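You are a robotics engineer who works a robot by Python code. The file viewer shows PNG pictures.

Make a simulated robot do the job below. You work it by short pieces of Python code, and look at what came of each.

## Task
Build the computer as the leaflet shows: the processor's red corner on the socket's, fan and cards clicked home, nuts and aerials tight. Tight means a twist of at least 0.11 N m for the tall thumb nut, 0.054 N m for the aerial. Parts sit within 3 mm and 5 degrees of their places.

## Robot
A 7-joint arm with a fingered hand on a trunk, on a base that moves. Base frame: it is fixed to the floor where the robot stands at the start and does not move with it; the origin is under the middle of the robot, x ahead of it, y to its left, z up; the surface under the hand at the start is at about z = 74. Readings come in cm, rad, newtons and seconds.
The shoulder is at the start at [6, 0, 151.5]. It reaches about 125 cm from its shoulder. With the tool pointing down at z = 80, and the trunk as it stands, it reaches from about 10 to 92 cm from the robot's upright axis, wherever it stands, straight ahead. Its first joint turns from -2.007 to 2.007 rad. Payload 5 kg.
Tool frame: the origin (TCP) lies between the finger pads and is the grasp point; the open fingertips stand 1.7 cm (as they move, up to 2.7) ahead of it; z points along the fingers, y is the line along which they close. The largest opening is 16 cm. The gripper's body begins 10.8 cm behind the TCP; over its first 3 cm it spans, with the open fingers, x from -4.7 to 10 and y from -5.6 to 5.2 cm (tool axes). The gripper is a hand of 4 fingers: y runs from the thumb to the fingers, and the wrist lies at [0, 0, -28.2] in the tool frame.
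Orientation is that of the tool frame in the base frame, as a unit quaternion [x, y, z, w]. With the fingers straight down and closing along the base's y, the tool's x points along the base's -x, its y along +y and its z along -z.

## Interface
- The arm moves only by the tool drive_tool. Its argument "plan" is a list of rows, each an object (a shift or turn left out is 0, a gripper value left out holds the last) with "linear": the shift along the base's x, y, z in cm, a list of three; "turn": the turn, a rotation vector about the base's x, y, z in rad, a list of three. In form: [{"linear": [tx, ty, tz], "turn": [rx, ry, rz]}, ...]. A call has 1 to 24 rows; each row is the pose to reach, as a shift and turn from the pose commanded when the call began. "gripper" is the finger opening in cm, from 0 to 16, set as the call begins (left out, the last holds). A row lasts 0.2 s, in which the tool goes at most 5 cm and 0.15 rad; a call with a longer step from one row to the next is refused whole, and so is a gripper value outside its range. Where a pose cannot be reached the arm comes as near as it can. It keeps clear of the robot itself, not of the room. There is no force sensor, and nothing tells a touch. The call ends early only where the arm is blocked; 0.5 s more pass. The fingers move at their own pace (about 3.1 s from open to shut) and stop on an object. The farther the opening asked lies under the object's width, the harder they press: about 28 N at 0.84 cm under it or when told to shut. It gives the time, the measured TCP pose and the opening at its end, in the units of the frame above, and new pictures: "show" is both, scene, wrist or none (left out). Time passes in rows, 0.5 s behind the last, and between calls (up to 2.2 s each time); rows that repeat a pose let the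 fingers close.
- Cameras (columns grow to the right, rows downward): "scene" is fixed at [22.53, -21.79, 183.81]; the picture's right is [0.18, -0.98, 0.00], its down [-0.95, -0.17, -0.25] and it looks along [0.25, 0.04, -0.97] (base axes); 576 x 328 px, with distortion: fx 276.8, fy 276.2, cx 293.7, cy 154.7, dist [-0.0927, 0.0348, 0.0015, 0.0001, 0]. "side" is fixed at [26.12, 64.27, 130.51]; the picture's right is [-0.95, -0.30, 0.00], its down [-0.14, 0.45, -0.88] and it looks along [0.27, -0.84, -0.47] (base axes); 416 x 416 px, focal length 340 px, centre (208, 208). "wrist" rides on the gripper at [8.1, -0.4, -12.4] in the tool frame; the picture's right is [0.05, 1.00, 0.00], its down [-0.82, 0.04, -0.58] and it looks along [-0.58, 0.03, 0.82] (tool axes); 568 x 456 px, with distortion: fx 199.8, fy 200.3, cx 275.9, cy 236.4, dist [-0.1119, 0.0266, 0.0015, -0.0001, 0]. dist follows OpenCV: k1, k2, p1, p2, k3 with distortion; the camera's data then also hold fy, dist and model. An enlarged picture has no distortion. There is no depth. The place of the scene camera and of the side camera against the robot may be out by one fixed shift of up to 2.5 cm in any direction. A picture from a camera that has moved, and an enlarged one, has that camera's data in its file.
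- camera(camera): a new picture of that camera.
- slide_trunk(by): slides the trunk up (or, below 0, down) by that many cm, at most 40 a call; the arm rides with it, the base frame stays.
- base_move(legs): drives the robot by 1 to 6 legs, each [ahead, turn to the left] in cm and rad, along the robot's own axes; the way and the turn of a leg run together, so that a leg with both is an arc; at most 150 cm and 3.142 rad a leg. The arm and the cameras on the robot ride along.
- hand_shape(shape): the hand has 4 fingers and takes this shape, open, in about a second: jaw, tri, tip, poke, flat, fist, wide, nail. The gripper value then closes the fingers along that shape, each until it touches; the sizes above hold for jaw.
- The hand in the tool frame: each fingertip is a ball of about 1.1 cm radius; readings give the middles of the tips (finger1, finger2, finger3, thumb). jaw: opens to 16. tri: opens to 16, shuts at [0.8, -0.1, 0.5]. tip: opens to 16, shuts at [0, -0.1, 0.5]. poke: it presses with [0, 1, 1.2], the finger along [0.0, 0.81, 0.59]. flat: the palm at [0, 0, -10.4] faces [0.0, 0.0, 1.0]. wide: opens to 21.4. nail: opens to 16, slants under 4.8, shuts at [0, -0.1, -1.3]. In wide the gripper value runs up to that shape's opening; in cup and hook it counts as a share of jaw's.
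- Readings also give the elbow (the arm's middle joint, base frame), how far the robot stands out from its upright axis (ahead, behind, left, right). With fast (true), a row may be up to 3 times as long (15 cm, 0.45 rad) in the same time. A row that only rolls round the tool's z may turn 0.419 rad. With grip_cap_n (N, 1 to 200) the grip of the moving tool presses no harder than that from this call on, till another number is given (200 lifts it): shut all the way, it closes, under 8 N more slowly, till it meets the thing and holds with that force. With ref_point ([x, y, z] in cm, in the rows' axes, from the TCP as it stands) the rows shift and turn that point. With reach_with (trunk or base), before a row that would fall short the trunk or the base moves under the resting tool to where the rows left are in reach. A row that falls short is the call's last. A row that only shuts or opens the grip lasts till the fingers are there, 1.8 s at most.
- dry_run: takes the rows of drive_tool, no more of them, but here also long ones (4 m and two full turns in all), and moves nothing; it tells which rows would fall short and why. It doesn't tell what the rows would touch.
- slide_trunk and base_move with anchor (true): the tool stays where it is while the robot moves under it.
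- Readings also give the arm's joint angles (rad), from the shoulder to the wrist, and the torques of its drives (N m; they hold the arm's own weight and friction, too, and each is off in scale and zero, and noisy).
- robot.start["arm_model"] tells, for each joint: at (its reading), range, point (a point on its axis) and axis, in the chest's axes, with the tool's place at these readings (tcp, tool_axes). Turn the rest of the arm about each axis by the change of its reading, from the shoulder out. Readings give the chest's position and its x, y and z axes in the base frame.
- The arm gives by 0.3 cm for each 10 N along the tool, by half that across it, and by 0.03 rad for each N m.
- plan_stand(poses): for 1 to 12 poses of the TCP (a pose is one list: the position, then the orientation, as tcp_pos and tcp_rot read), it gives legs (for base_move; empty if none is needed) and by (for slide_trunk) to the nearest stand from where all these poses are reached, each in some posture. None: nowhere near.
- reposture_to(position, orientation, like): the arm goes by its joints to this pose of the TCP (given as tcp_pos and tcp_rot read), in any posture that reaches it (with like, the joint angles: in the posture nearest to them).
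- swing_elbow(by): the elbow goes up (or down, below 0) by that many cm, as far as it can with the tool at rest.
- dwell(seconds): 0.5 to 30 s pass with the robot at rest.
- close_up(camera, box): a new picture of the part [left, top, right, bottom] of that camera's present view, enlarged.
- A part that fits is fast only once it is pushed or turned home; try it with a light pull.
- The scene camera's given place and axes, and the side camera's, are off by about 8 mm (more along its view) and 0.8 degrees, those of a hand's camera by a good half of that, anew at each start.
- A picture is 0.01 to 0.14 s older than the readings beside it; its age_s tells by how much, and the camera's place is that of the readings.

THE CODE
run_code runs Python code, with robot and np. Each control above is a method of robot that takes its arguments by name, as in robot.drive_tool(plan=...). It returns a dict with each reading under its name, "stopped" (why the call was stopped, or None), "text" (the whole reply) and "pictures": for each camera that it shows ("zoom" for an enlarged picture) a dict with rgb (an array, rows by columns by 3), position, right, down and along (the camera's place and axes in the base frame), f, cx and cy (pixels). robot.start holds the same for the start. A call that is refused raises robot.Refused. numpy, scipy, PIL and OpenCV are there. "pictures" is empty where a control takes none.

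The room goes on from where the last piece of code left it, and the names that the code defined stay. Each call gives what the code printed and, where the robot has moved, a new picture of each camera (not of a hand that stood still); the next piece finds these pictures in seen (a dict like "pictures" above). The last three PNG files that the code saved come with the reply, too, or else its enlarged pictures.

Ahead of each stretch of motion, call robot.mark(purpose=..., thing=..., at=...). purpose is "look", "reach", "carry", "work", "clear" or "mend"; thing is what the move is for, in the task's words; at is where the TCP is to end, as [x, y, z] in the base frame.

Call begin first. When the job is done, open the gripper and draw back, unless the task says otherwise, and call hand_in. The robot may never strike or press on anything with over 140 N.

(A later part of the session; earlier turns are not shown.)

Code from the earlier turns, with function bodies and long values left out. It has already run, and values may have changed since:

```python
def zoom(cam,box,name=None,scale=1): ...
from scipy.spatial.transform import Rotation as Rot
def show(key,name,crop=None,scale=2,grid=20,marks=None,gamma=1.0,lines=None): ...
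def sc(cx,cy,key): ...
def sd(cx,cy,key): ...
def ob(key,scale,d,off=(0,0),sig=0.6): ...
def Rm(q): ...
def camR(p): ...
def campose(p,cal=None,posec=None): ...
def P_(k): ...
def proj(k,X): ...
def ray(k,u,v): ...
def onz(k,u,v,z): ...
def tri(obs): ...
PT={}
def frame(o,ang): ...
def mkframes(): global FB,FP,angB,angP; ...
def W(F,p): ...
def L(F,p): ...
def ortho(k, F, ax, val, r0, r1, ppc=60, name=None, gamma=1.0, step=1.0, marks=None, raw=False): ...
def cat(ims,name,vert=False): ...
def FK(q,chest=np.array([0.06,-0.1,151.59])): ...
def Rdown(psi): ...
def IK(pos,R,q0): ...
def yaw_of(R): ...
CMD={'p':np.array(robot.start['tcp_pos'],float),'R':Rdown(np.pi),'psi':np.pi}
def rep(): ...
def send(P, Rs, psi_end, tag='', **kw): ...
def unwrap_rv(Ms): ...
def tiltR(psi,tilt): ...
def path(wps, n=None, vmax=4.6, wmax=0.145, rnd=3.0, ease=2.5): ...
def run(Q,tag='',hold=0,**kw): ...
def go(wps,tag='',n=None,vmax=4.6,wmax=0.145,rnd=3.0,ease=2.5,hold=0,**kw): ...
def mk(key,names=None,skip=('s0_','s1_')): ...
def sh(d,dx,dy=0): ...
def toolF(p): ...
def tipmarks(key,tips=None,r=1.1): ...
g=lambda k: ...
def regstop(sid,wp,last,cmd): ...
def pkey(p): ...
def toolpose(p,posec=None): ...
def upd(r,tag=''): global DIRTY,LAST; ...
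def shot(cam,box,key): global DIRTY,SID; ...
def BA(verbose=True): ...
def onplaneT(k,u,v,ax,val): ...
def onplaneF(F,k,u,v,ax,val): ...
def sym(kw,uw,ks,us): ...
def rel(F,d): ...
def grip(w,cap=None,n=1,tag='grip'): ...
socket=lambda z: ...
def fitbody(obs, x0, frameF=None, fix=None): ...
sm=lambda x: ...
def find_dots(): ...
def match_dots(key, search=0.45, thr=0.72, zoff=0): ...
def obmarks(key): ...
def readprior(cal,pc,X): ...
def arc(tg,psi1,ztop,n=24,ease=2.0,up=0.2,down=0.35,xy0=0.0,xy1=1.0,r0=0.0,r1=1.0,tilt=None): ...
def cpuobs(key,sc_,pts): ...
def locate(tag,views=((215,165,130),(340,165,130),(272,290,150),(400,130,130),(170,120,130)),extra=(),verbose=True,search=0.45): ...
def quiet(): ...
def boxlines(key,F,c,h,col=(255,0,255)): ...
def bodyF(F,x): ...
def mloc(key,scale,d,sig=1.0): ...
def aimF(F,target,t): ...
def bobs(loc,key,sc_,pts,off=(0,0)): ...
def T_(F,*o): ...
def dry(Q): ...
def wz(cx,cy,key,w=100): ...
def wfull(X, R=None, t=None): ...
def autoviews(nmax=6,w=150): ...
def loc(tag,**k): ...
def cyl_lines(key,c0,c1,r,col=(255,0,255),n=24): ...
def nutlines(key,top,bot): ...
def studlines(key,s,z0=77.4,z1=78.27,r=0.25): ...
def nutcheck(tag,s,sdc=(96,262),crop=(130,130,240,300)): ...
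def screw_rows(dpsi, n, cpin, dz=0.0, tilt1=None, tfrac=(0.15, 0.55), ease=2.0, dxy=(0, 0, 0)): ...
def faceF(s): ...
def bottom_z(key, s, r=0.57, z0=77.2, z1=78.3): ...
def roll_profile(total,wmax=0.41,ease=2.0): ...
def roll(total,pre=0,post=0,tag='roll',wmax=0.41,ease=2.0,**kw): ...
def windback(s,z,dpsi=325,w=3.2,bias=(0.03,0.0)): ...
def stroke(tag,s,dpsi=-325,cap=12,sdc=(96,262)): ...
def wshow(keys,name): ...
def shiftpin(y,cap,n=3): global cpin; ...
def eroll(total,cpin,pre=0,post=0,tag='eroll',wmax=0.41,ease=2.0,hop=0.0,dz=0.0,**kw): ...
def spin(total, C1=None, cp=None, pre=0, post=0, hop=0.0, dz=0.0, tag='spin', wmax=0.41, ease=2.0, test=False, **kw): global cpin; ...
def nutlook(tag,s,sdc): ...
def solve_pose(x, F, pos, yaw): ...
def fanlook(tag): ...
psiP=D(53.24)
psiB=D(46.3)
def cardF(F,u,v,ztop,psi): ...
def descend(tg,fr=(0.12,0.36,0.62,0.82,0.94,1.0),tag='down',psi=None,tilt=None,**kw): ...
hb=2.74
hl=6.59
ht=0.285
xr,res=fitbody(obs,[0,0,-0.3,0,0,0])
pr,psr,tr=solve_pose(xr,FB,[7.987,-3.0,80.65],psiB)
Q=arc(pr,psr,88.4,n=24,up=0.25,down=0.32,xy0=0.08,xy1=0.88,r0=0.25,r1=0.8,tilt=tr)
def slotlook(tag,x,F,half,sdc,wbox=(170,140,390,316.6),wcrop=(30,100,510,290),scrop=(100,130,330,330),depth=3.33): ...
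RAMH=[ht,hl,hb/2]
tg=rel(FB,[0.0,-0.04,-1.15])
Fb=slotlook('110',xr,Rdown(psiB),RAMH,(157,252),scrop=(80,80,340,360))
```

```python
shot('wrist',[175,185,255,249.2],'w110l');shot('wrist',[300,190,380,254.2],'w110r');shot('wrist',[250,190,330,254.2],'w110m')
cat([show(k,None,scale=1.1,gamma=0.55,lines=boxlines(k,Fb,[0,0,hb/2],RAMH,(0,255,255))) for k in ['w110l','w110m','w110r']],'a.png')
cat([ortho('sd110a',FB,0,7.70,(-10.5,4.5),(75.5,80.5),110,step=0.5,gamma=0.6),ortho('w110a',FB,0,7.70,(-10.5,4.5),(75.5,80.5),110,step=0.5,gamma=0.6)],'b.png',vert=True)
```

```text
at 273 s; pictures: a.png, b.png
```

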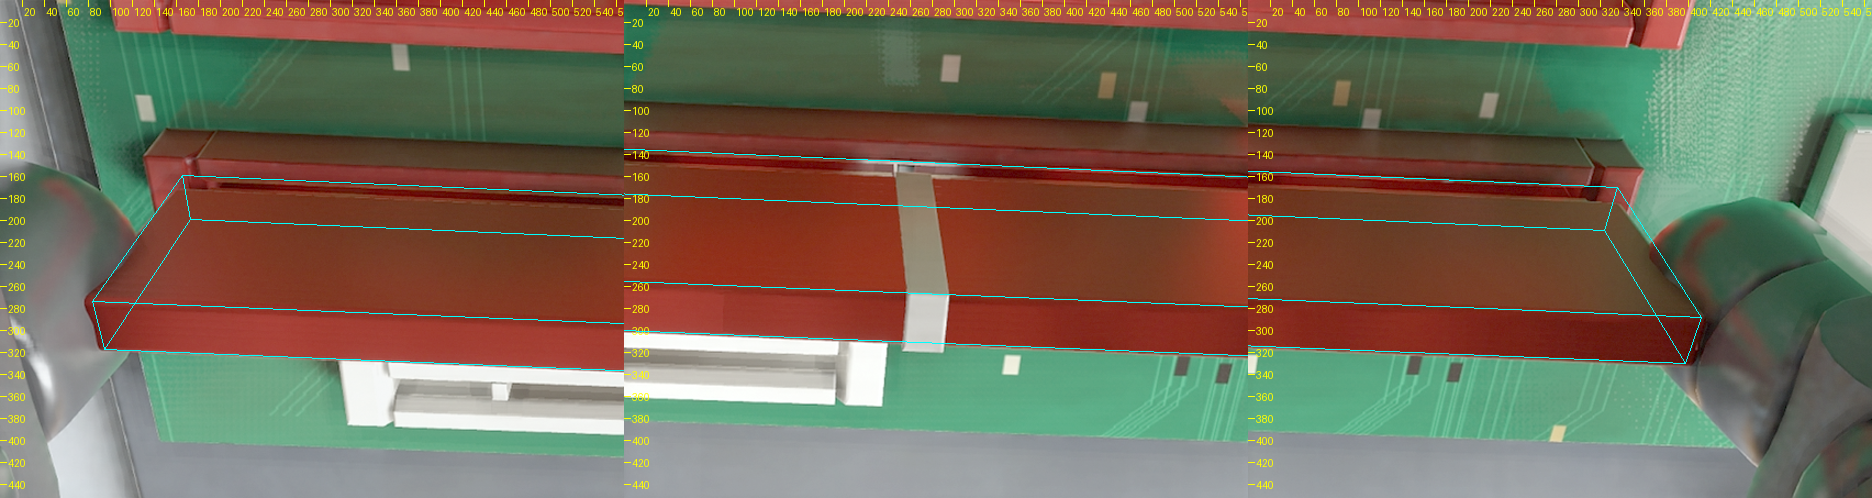

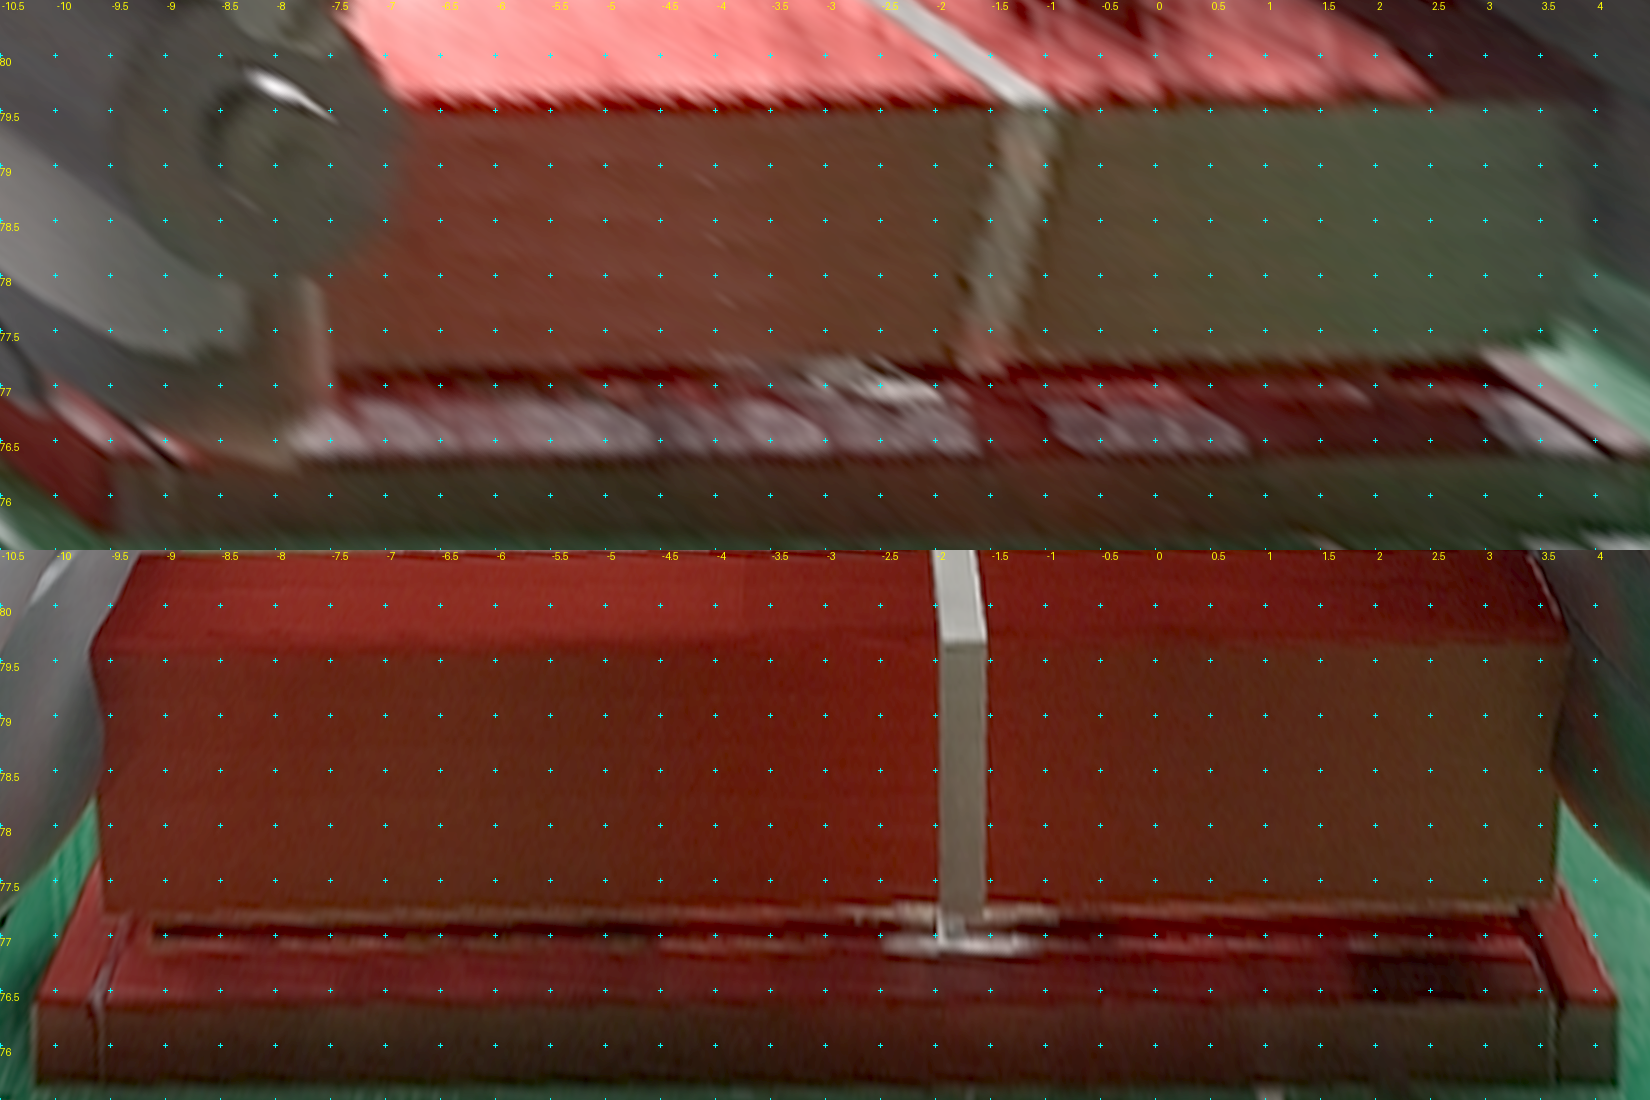

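```python
p0=CMD['p'].copy();d=FB[1]@np.array([0.15,-0.08,0])
robot.mark(purpose='work',thing='first memory card',at=[float(x) for x in p0+d+[0,0,-1.3]])
run(np.array([np.r_[p0+d*f+[0,0,-z],CMD['psi'],CMD['tilt']] for z,f in [(-0.1,0.7),(-0.1,1),(0.05,1),(0.3,1),(0.55,1.1)]]),'press ram1',gripper=0,grip_cap_n=28)
Fb=slotlook('111',xr,Rdown(psiB),RAMH,(157,252),scrop=(80,80,340,360))
cat([ortho('sd111a',FB,0,7.70,(-10.5,4.5),(75.5,80.5),110,step=0.5,gamma=0.6),ortho('w111a',FB,0,7.70,(-10.5,4.5),(75.5,80.5),110,step=0.5,gamma=0.6)],'b.png',vert=True)
```

```text
t 273.8 stop None tcp [62.04, -4.16, 79.29] err [ 0.245 -0.176  0.588] rot err [ 0.001 -0.007  0.002] psi 46.2 gap 13.04
  tips [[2.96, 9.48, 0.48], [0.02, 7.26, 0.63], [-3.06, 9.52, 0.47], [0.12, -7.69, 0.5]] 
  q [-0.339, 1.536, -0.461, 1.674, -1.4, -0.466, 2.473] tau [0.2, -36.63, 0.19, 2.25, 0.02, 0.21, -0.14] chest [0.0, 0.05, 151.04]
locate 41 dots rms 0.91 B: [ 8.049 -2.949 79.319] true-cmd [-0.074  0.16   0.617] rot(B axes, mrad) [2.2 6.8 0.4] corr [ 0.038  0.079 -0.087  0.    -0.001  0.001]
top [ 8.08  -2.969 79.567] tongue ends [ 8.04  -9.551 76.223] [ 8.075  3.629 76.251] rot [ 0.002  0.007 -0.003]
at 274 s; pictures: scene, wrist, side, a.png, b.png
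```

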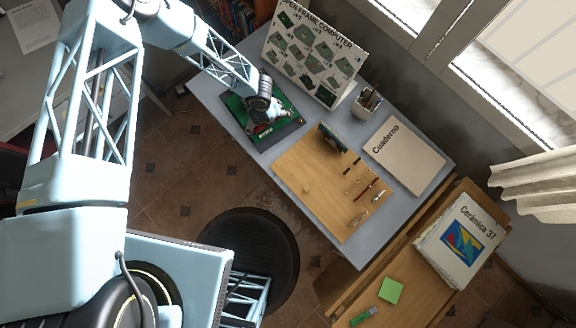

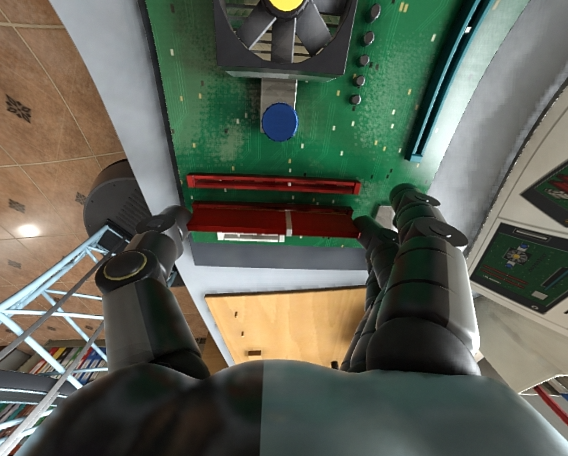

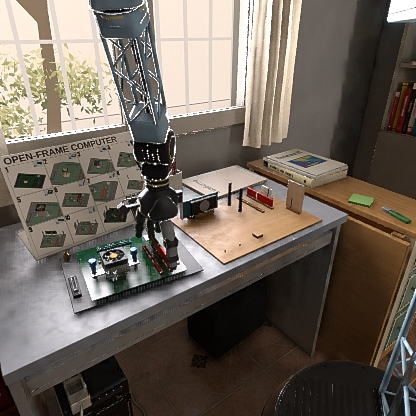

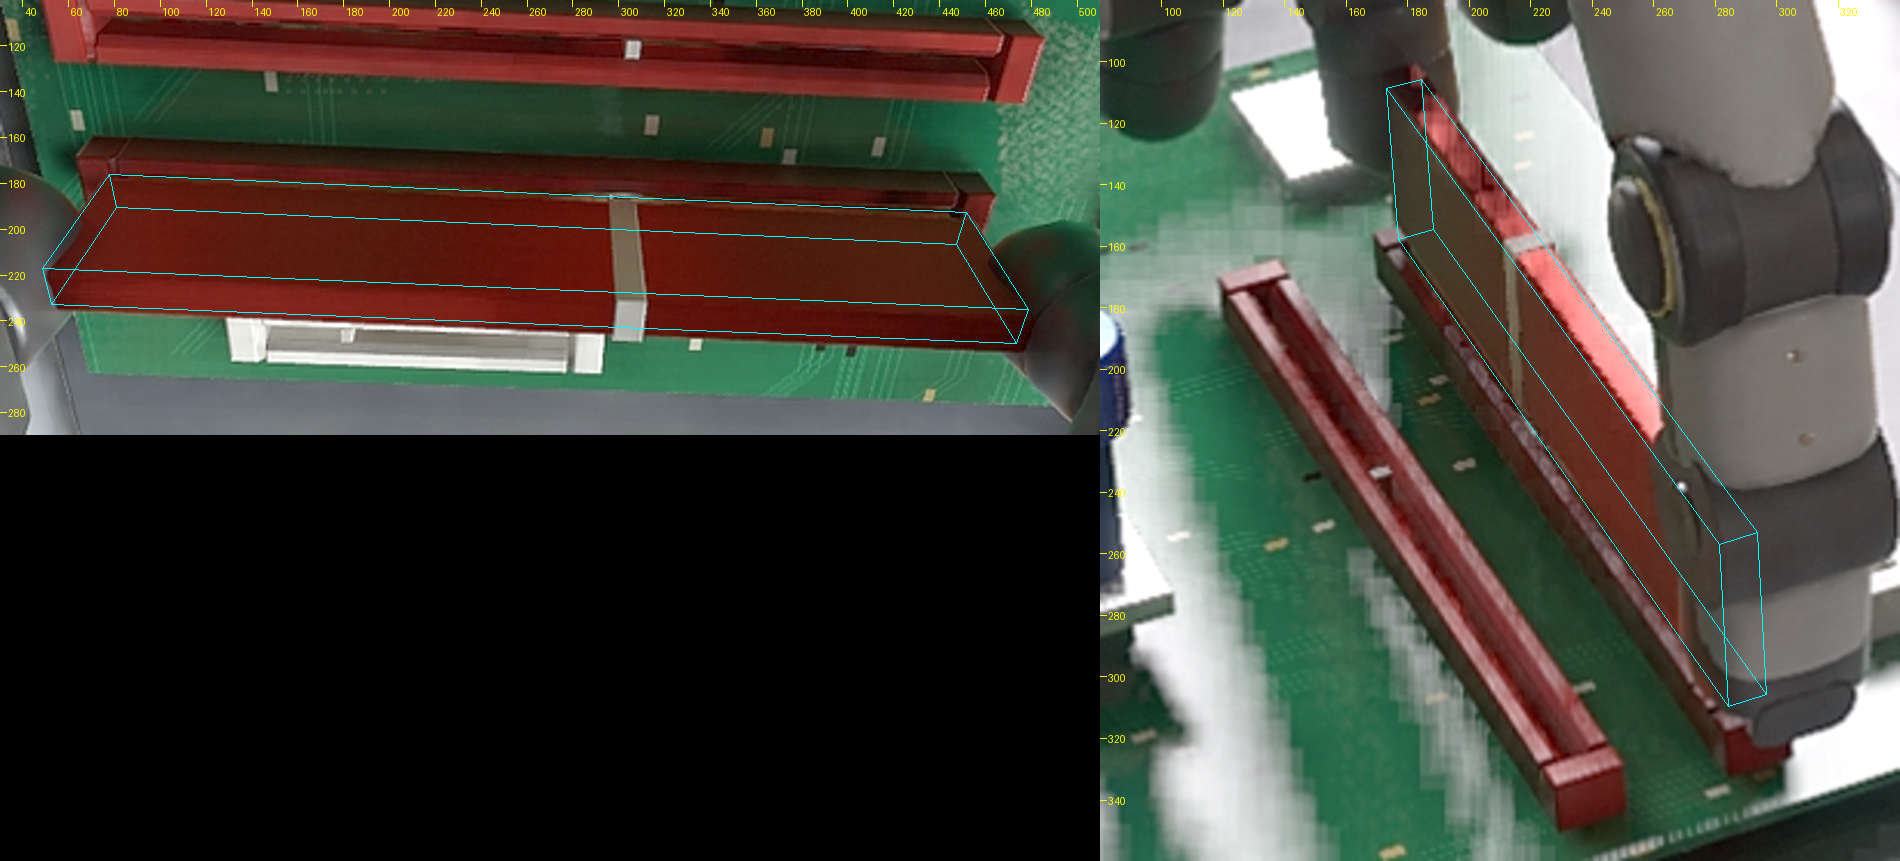

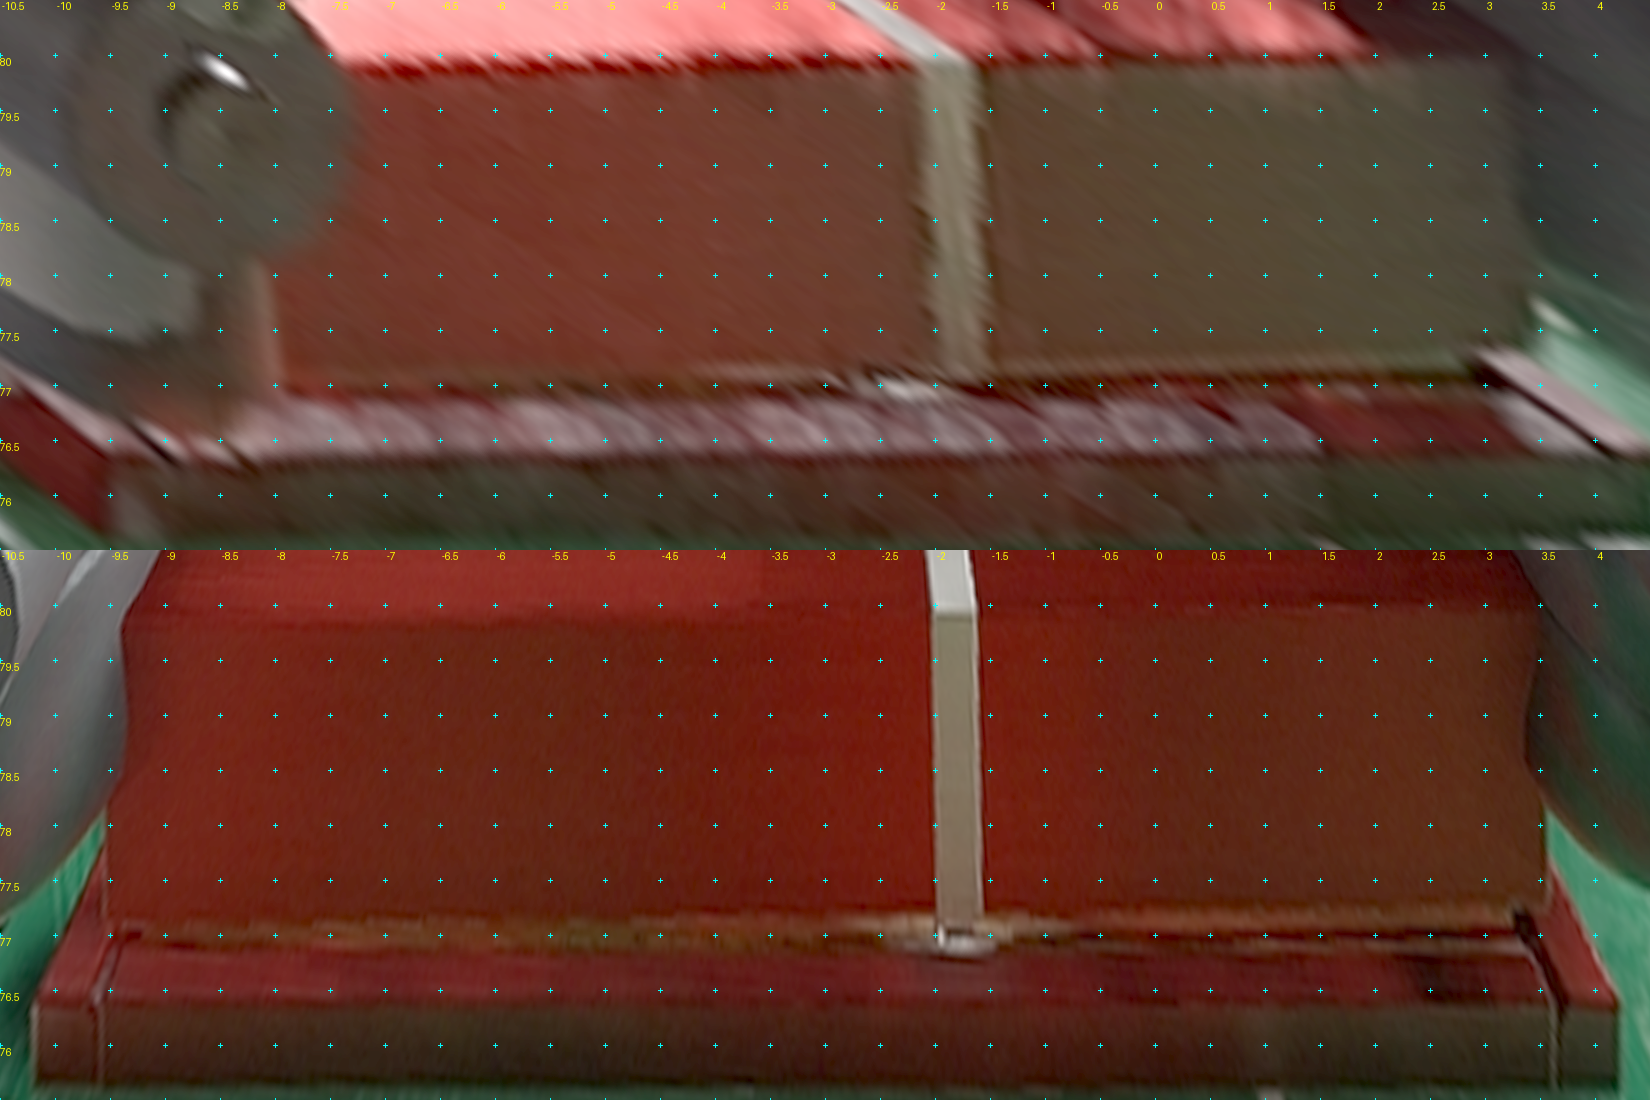

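```python
for k in ['key_r1','key_r2','key_pl','key_gpu','key_ssd']: print(k,L(FB,PT[k]))
shot('wrist',[272,195,307,223.1],'w111k');shot('wrist',[330,195,365,223.1],'w111r');shot('wrist',[180,190,215,218.1],'w111l');shot('wrist',[272,170,307,198.1],'w111k1')
r1=cat([show(k,None,scale=1.05,gamma=0.5) for k in ['w111l','w111k','w111r']],None)
Fb8=bodyF(toolF('w108a'),xr)
r2=cat([ortho('w108a',Fb8,0,0.09,(-0.5,3),(2,4),170,step=0.5,gamma=0.6),ortho('w111k',FB,0,7.9,(-3.5,0),(76,78),170,step=0.5,gamma=0.5),ortho('w111k1',FB,0,5.497,(-3.5,0),(75.8,77.8),170,step=0.5,gamma=0.5)],None)
cat([r1,r2],'a.png',vert=True)
```

```text
key_r1 [ 5.497 -1.796 76.659]
key_r2 [ 7.987 -1.797 76.664]
key_pl [10.725 -6.163 76.626]
key_gpu [-4.796  7.988 76.68 ]
key_ssd [-14.781  -2.61   76.657]
at 274 s; pictures: a.png
```

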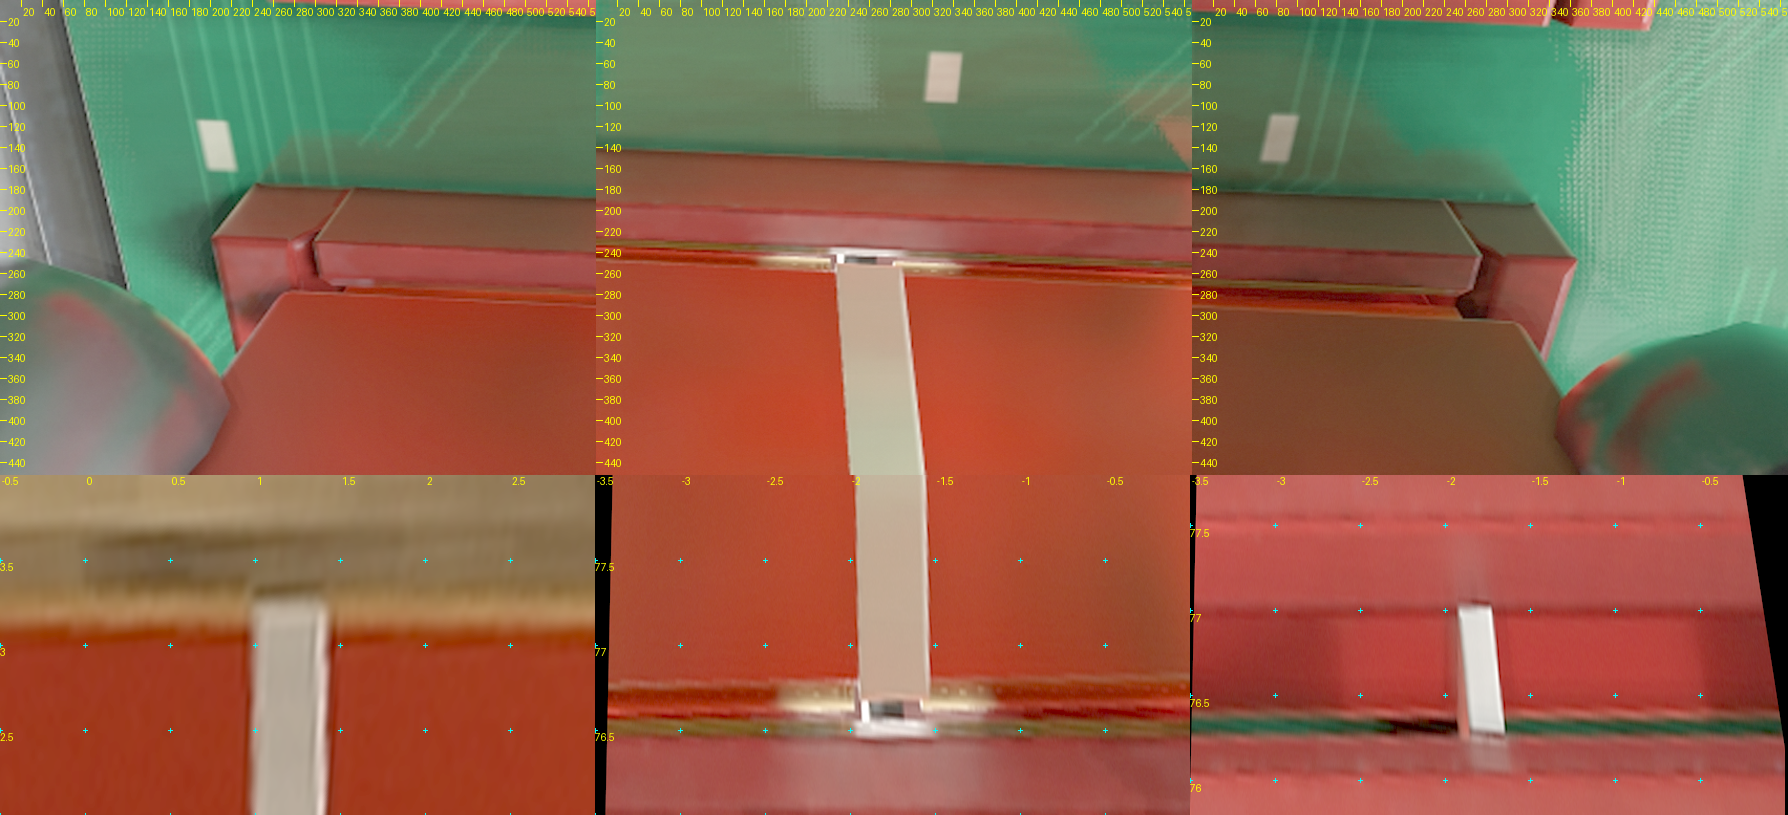

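```python
p0=CMD['p'].copy();d=FB[1]@np.array([0.02,-0.12,0]);t0=CMD['tilt'].copy()
run(np.array([np.r_[p0+d*f+[0,0,-0.9*f],CMD['psi'],t0+np.array([0.012,0,0])*f] for f in (0.25,0.5,0.75,1.0)]),'press ram1')
Fb=slotlook('112',xr,Rdown(psiB),RAMH,(157,252),scrop=(80,80,340,360))
cat([ortho('sd112a',FB,0,7.70,(-10.5,4.5),(75.5,80.5),110,step=0.5,gamma=0.6),ortho('w112a',FB,0,7.70,(-10.5,4.5),(75.5,80.5),110,step=0.5,gamma=0.6)],'b.png',vert=True)
```

```text
t 275.1 stop None tcp [62.05, -4.13, 78.57] err [ 0.356 -0.215  0.768] rot err [-0.002 -0.005  0.002] psi 46.2 gap 12.92
  tips [[2.96, 9.48, 0.48], [0.02, 7.26, 0.63], [-3.06, 9.52, 0.47], [-0.04, -7.48, 0.57]] 
  q [-0.332, 1.548, -0.457, 1.655, -1.431, -0.469, 2.503] tau [-3.46, -33.58, 4.1, 2.74, -0.08, -0.84, -0.03] chest [-0.01, 0.03, 151.03]
locate 29 dots rms 1.14 B: [ 8.053 -2.969 78.614] true-cmd [-0.09   0.26   0.812] rot(B axes, mrad) [1.9 4.2 1.1] corr [ 0.03   0.072 -0.02   0.002  0.001 -0.   ]
top [ 8.083 -2.986 78.862] tongue ends [ 8.057 -9.609 75.599] [ 8.081  3.57  75.466] rot [-0.01   0.004 -0.002]
at 275 s; pictures: scene, wrist, side, a.png, b.png
```

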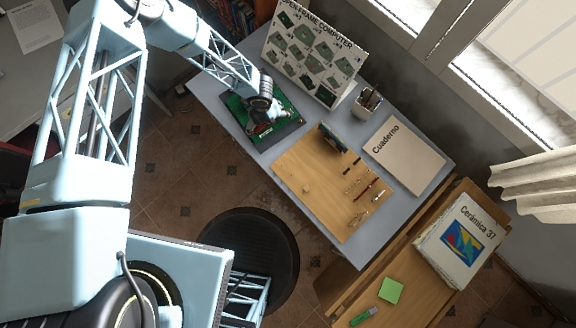

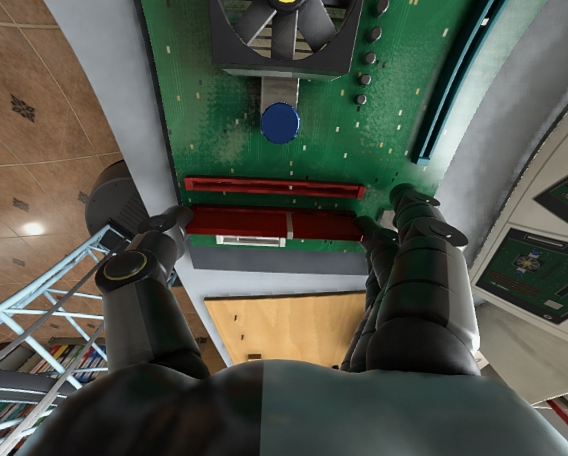

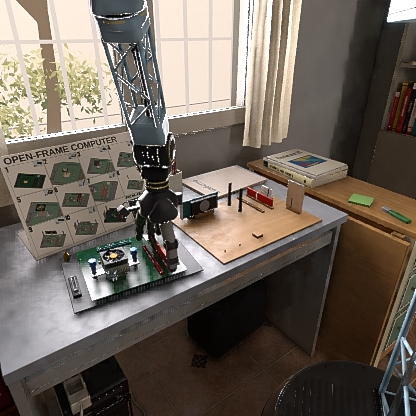

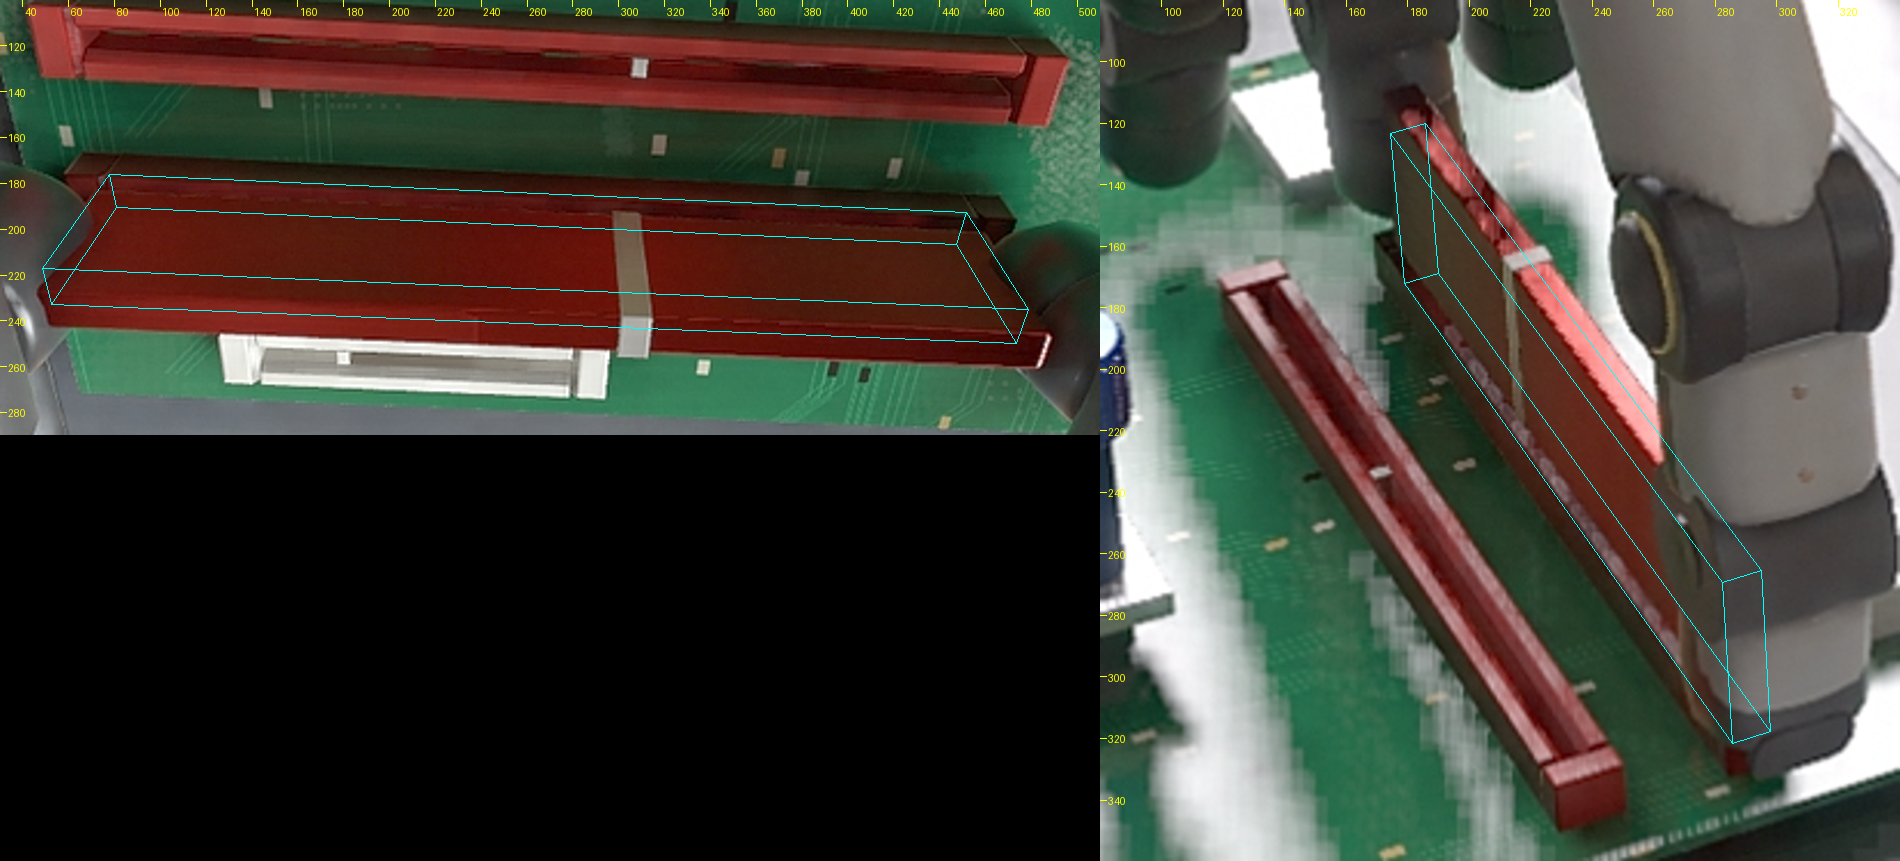

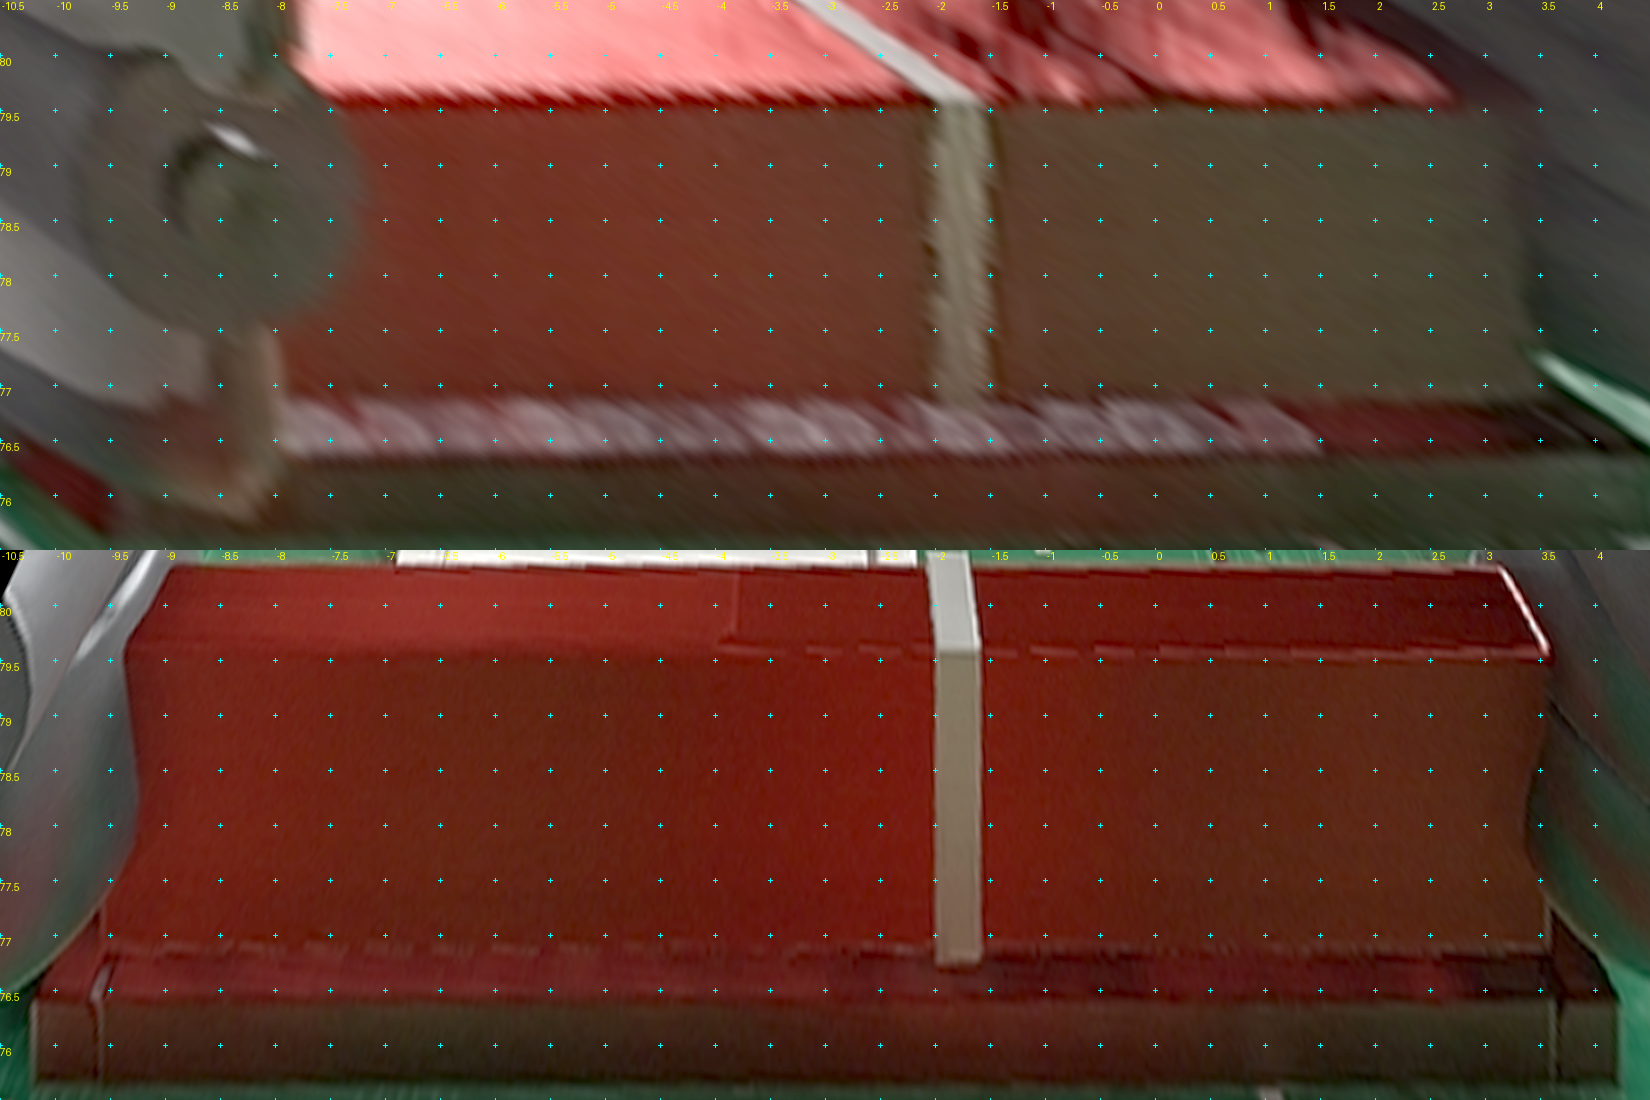

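```python
p1=CMD['p'].copy();d=FB[1]@np.array([-0.1,0.15,0])
run(np.array([np.r_[(p1+d*f)[:2],z,CMD['psi'],t0] for z,f in ((78.25,0.6),(78.55,1))]),'unload')
p1=CMD['p'].copy()
run(np.array([np.r_[p1[:2],z,CMD['psi'],t0] for z in (78.6,78.65,78.8,79.05,79.3,79.45)]),'pull ram1',gripper=0,grip_cap_n=3)
Fb=slotlook('113',xr,Rdown(psiB),RAMH,(157,252),scrop=(80,80,340,360))
cat([ortho('sd113a',FB,0,7.70,(-10.5,4.5),(75.5,80.5),110,step=0.5,gamma=0.6),ortho('w113a',FB,0,7.70,(-10.5,4.5),(75.5,80.5),110,step=0.5,gamma=0.6)],'b.png',vert=True)
```

```text
t 275.9 stop None tcp [62.04, -3.98, 78.65] err [ 0.168 -0.033  0.1  ] rot err [0.    0.004 0.002] psi 46.2 gap 12.91
  tips [[2.96, 9.48, 0.48], [0.02, 7.26, 0.63], [-3.06, 9.52, 0.47], [-0.04, -7.48, 0.57]] 
  q [-0.335, 1.545, -0.457, 1.66, -1.431, -0.463, 2.505] tau [-0.67, -44.63, 0.35, 2.65, -0.09, -0.54, -0.01] chest [0.08, 0.02, 151.0]
t 277.6 stop None tcp [62.13, -4.07, 79.35] err [ 0.258 -0.123 -0.1  ] rot err [0.    0.004 0.002] psi 46.2 gap 13.38
  tips [[3.04, 10.58, -0.16], [0.04, 7.49, 0.64], [-2.93, 10.68, -0.12], [-0.03, -7.81, 0.41]] 
  q [-0.346, 1.553, -0.466, 1.655, -1.422, -0.473, 2.51] tau [-2.34, -46.49, -1.72, 2.67, -0.12, -0.46, -0.08] chest [0.09, 0.05, 151.91]
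locate 40 dots rms 0.91 B: [ 7.969 -3.053 79.349] true-cmd [-0.074  0.027 -0.101] rot(B axes, mrad) [-4.6 -2.2  0.4] corr [ 0.021  0.1   -0.085  0.001  0.001 -0.001]
top [ 7.998 -3.07  79.596] tongue ends [ 7.987 -9.675 76.296] [ 8.023  3.504 76.236] rot [-0.005 -0.002 -0.003]
at 278 s; pictures: scene, wrist, side, a.png, b.png
```

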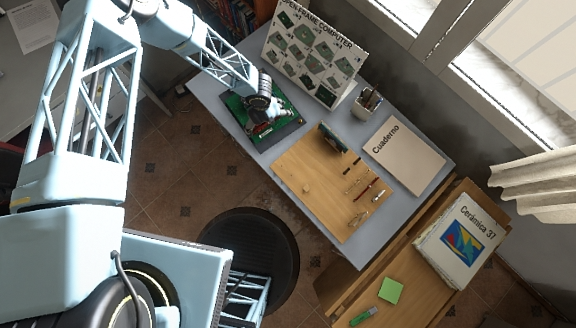

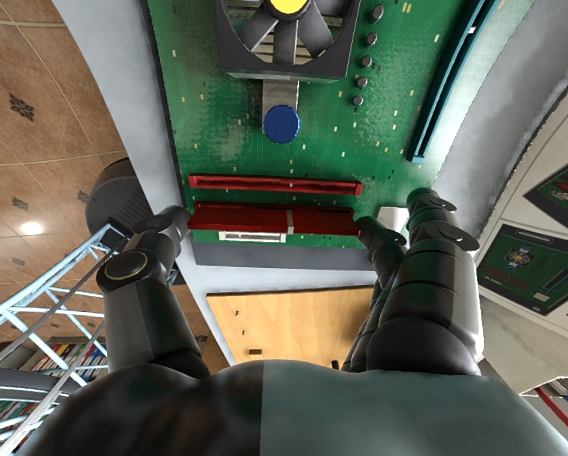

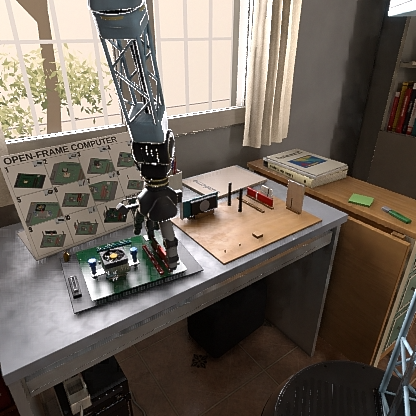

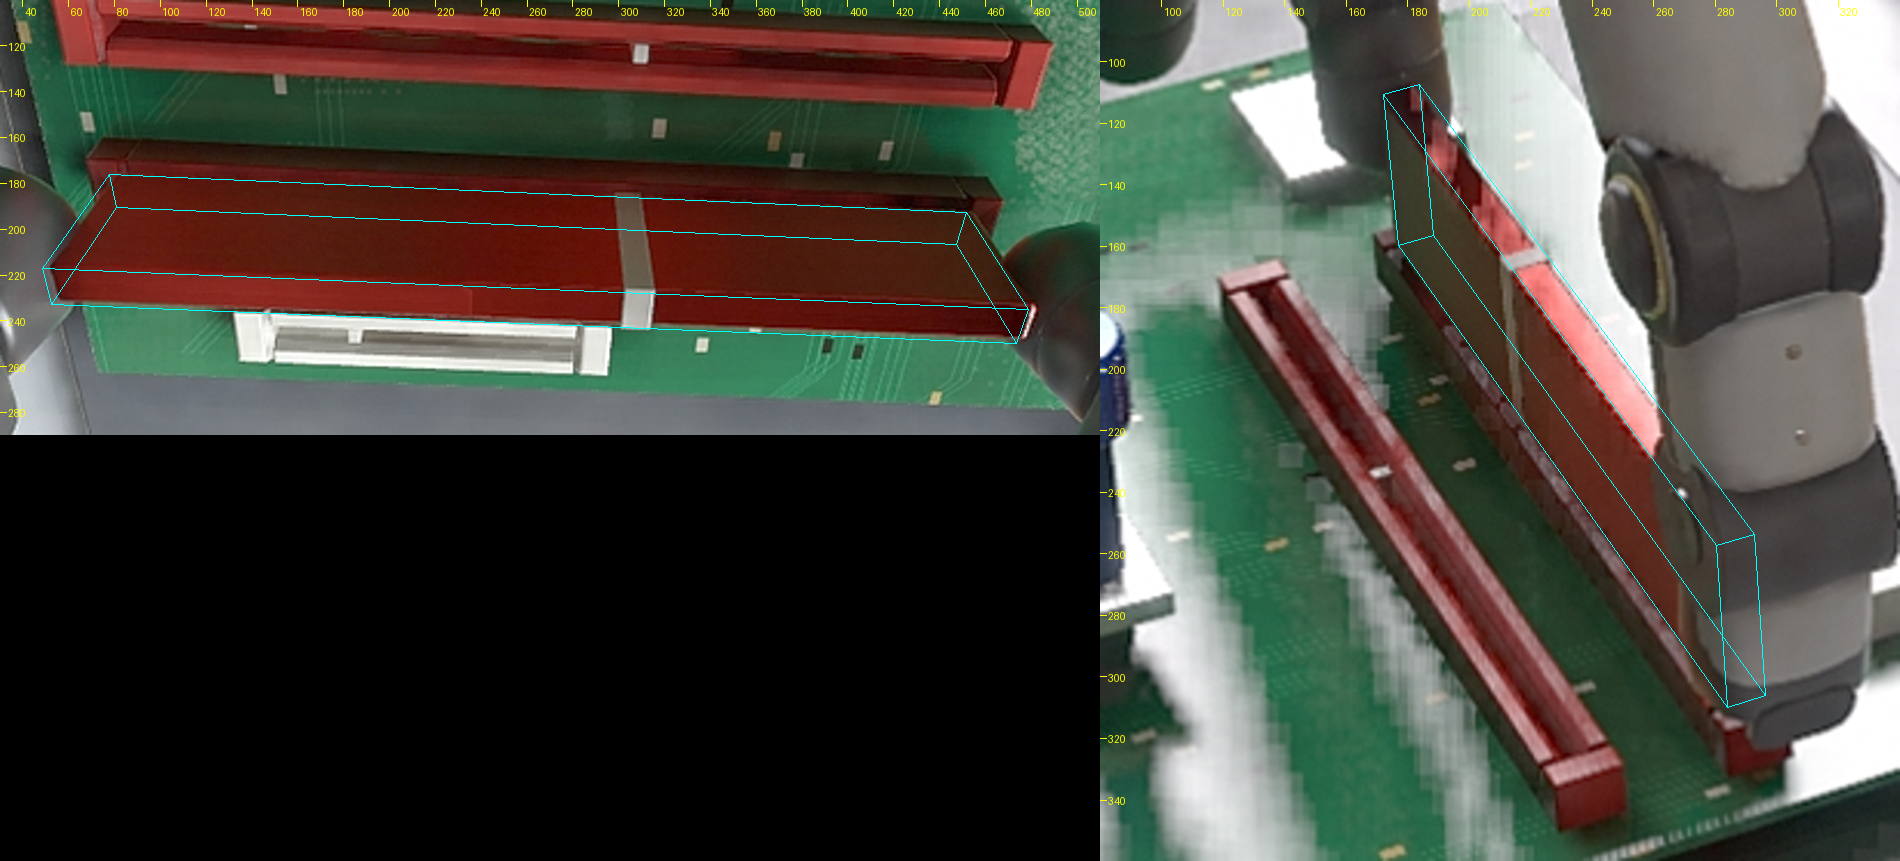

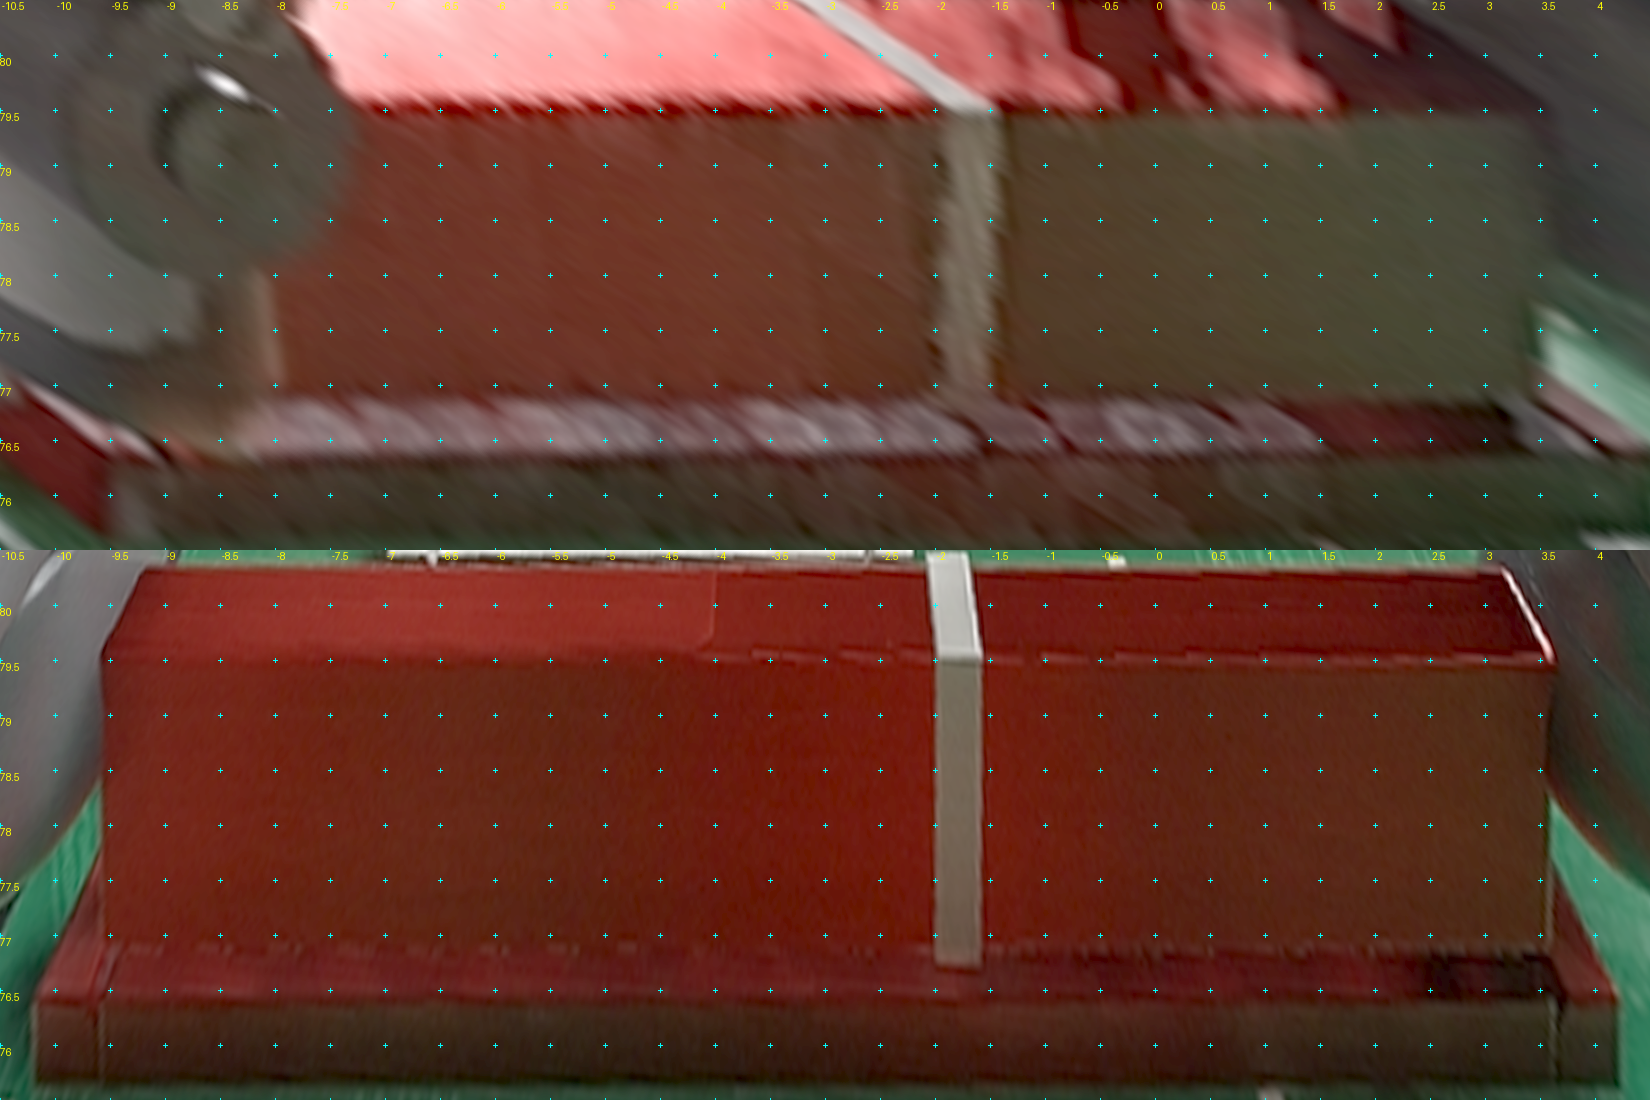

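```python
def hopto(tg,psi1,ztop,tag,pre=2,n=22,tilt=(0,0,0),run_=True,kw={},**ak):
    a_=dict(up=0.22,down=0.3,xy0=0.06,xy1=0.82,r0=0.2,r1=0.75);a_.update(ak)
    Q=arc(tg,psi1,ztop,n=n,tilt=list(tilt),**a_)
    if pre: Q=np.r_[[np.r_[CMD['p'],CMD['psi'],CMD['tilt']]]*pre,Q]
    if not run_:
        print(np.round(np.c_[L(FP,Q[:,:3]),np.degrees(Q[:,3])],1));dry(Q);return Q
    assert dry(Q);return run(Q,tag,**kw)
tg=W(FP,[12.48+0.06,6.96+0.08,78.25])
Q=hopto(tg,psiP,87.2,'to ram2',pre=1,n=23,run_=False,xy1=0.80,down=0.28)
```

```text
arc max step 4.42 cm 0.010 rad
[[-34.3  -4.3  79.4  46.2]
 [-34.3  -4.3  79.7  46.2]
 [-34.3  -4.3  81.2  46.2]
 [-33.6  -4.2  83.5  46.2]
 [-32.   -3.8  85.7  46.2]
 [-29.7  -3.2  87.1  46.3]
 [-26.6  -2.5  87.2  46.8]
 [-23.1  -1.6  87.2  47.4]
 [-19.2  -0.7  87.2  48. ]
 [-15.    0.3  87.2  48.6]
 [-10.7   1.4  87.2  49.2]
 [ -6.4   2.4  87.2  49.8]
 [ -2.3   3.4  87.2  50.3]
 [  1.6   4.4  87.2  50.9]
 [  5.1   5.2  87.2  51.5]
 [  8.1   6.   87.2  52.1]
 [ 10.4   6.5  87.2  52.7]
 [ 11.9   6.9  86.9  53.2]
 [ 12.5   7.   85.6  53.2]
 [ 12.5   7.   83.6  53.2]
 [ 12.5   7.   81.5  53.2]
 [ 12.5   7.   79.6  53.2]
 [ 12.5   7.   78.4  53.2]
 [ 12.5   7.   78.2  53.2]]
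every row is in reach
at 278 s; pictures: scene, wrist, side
```

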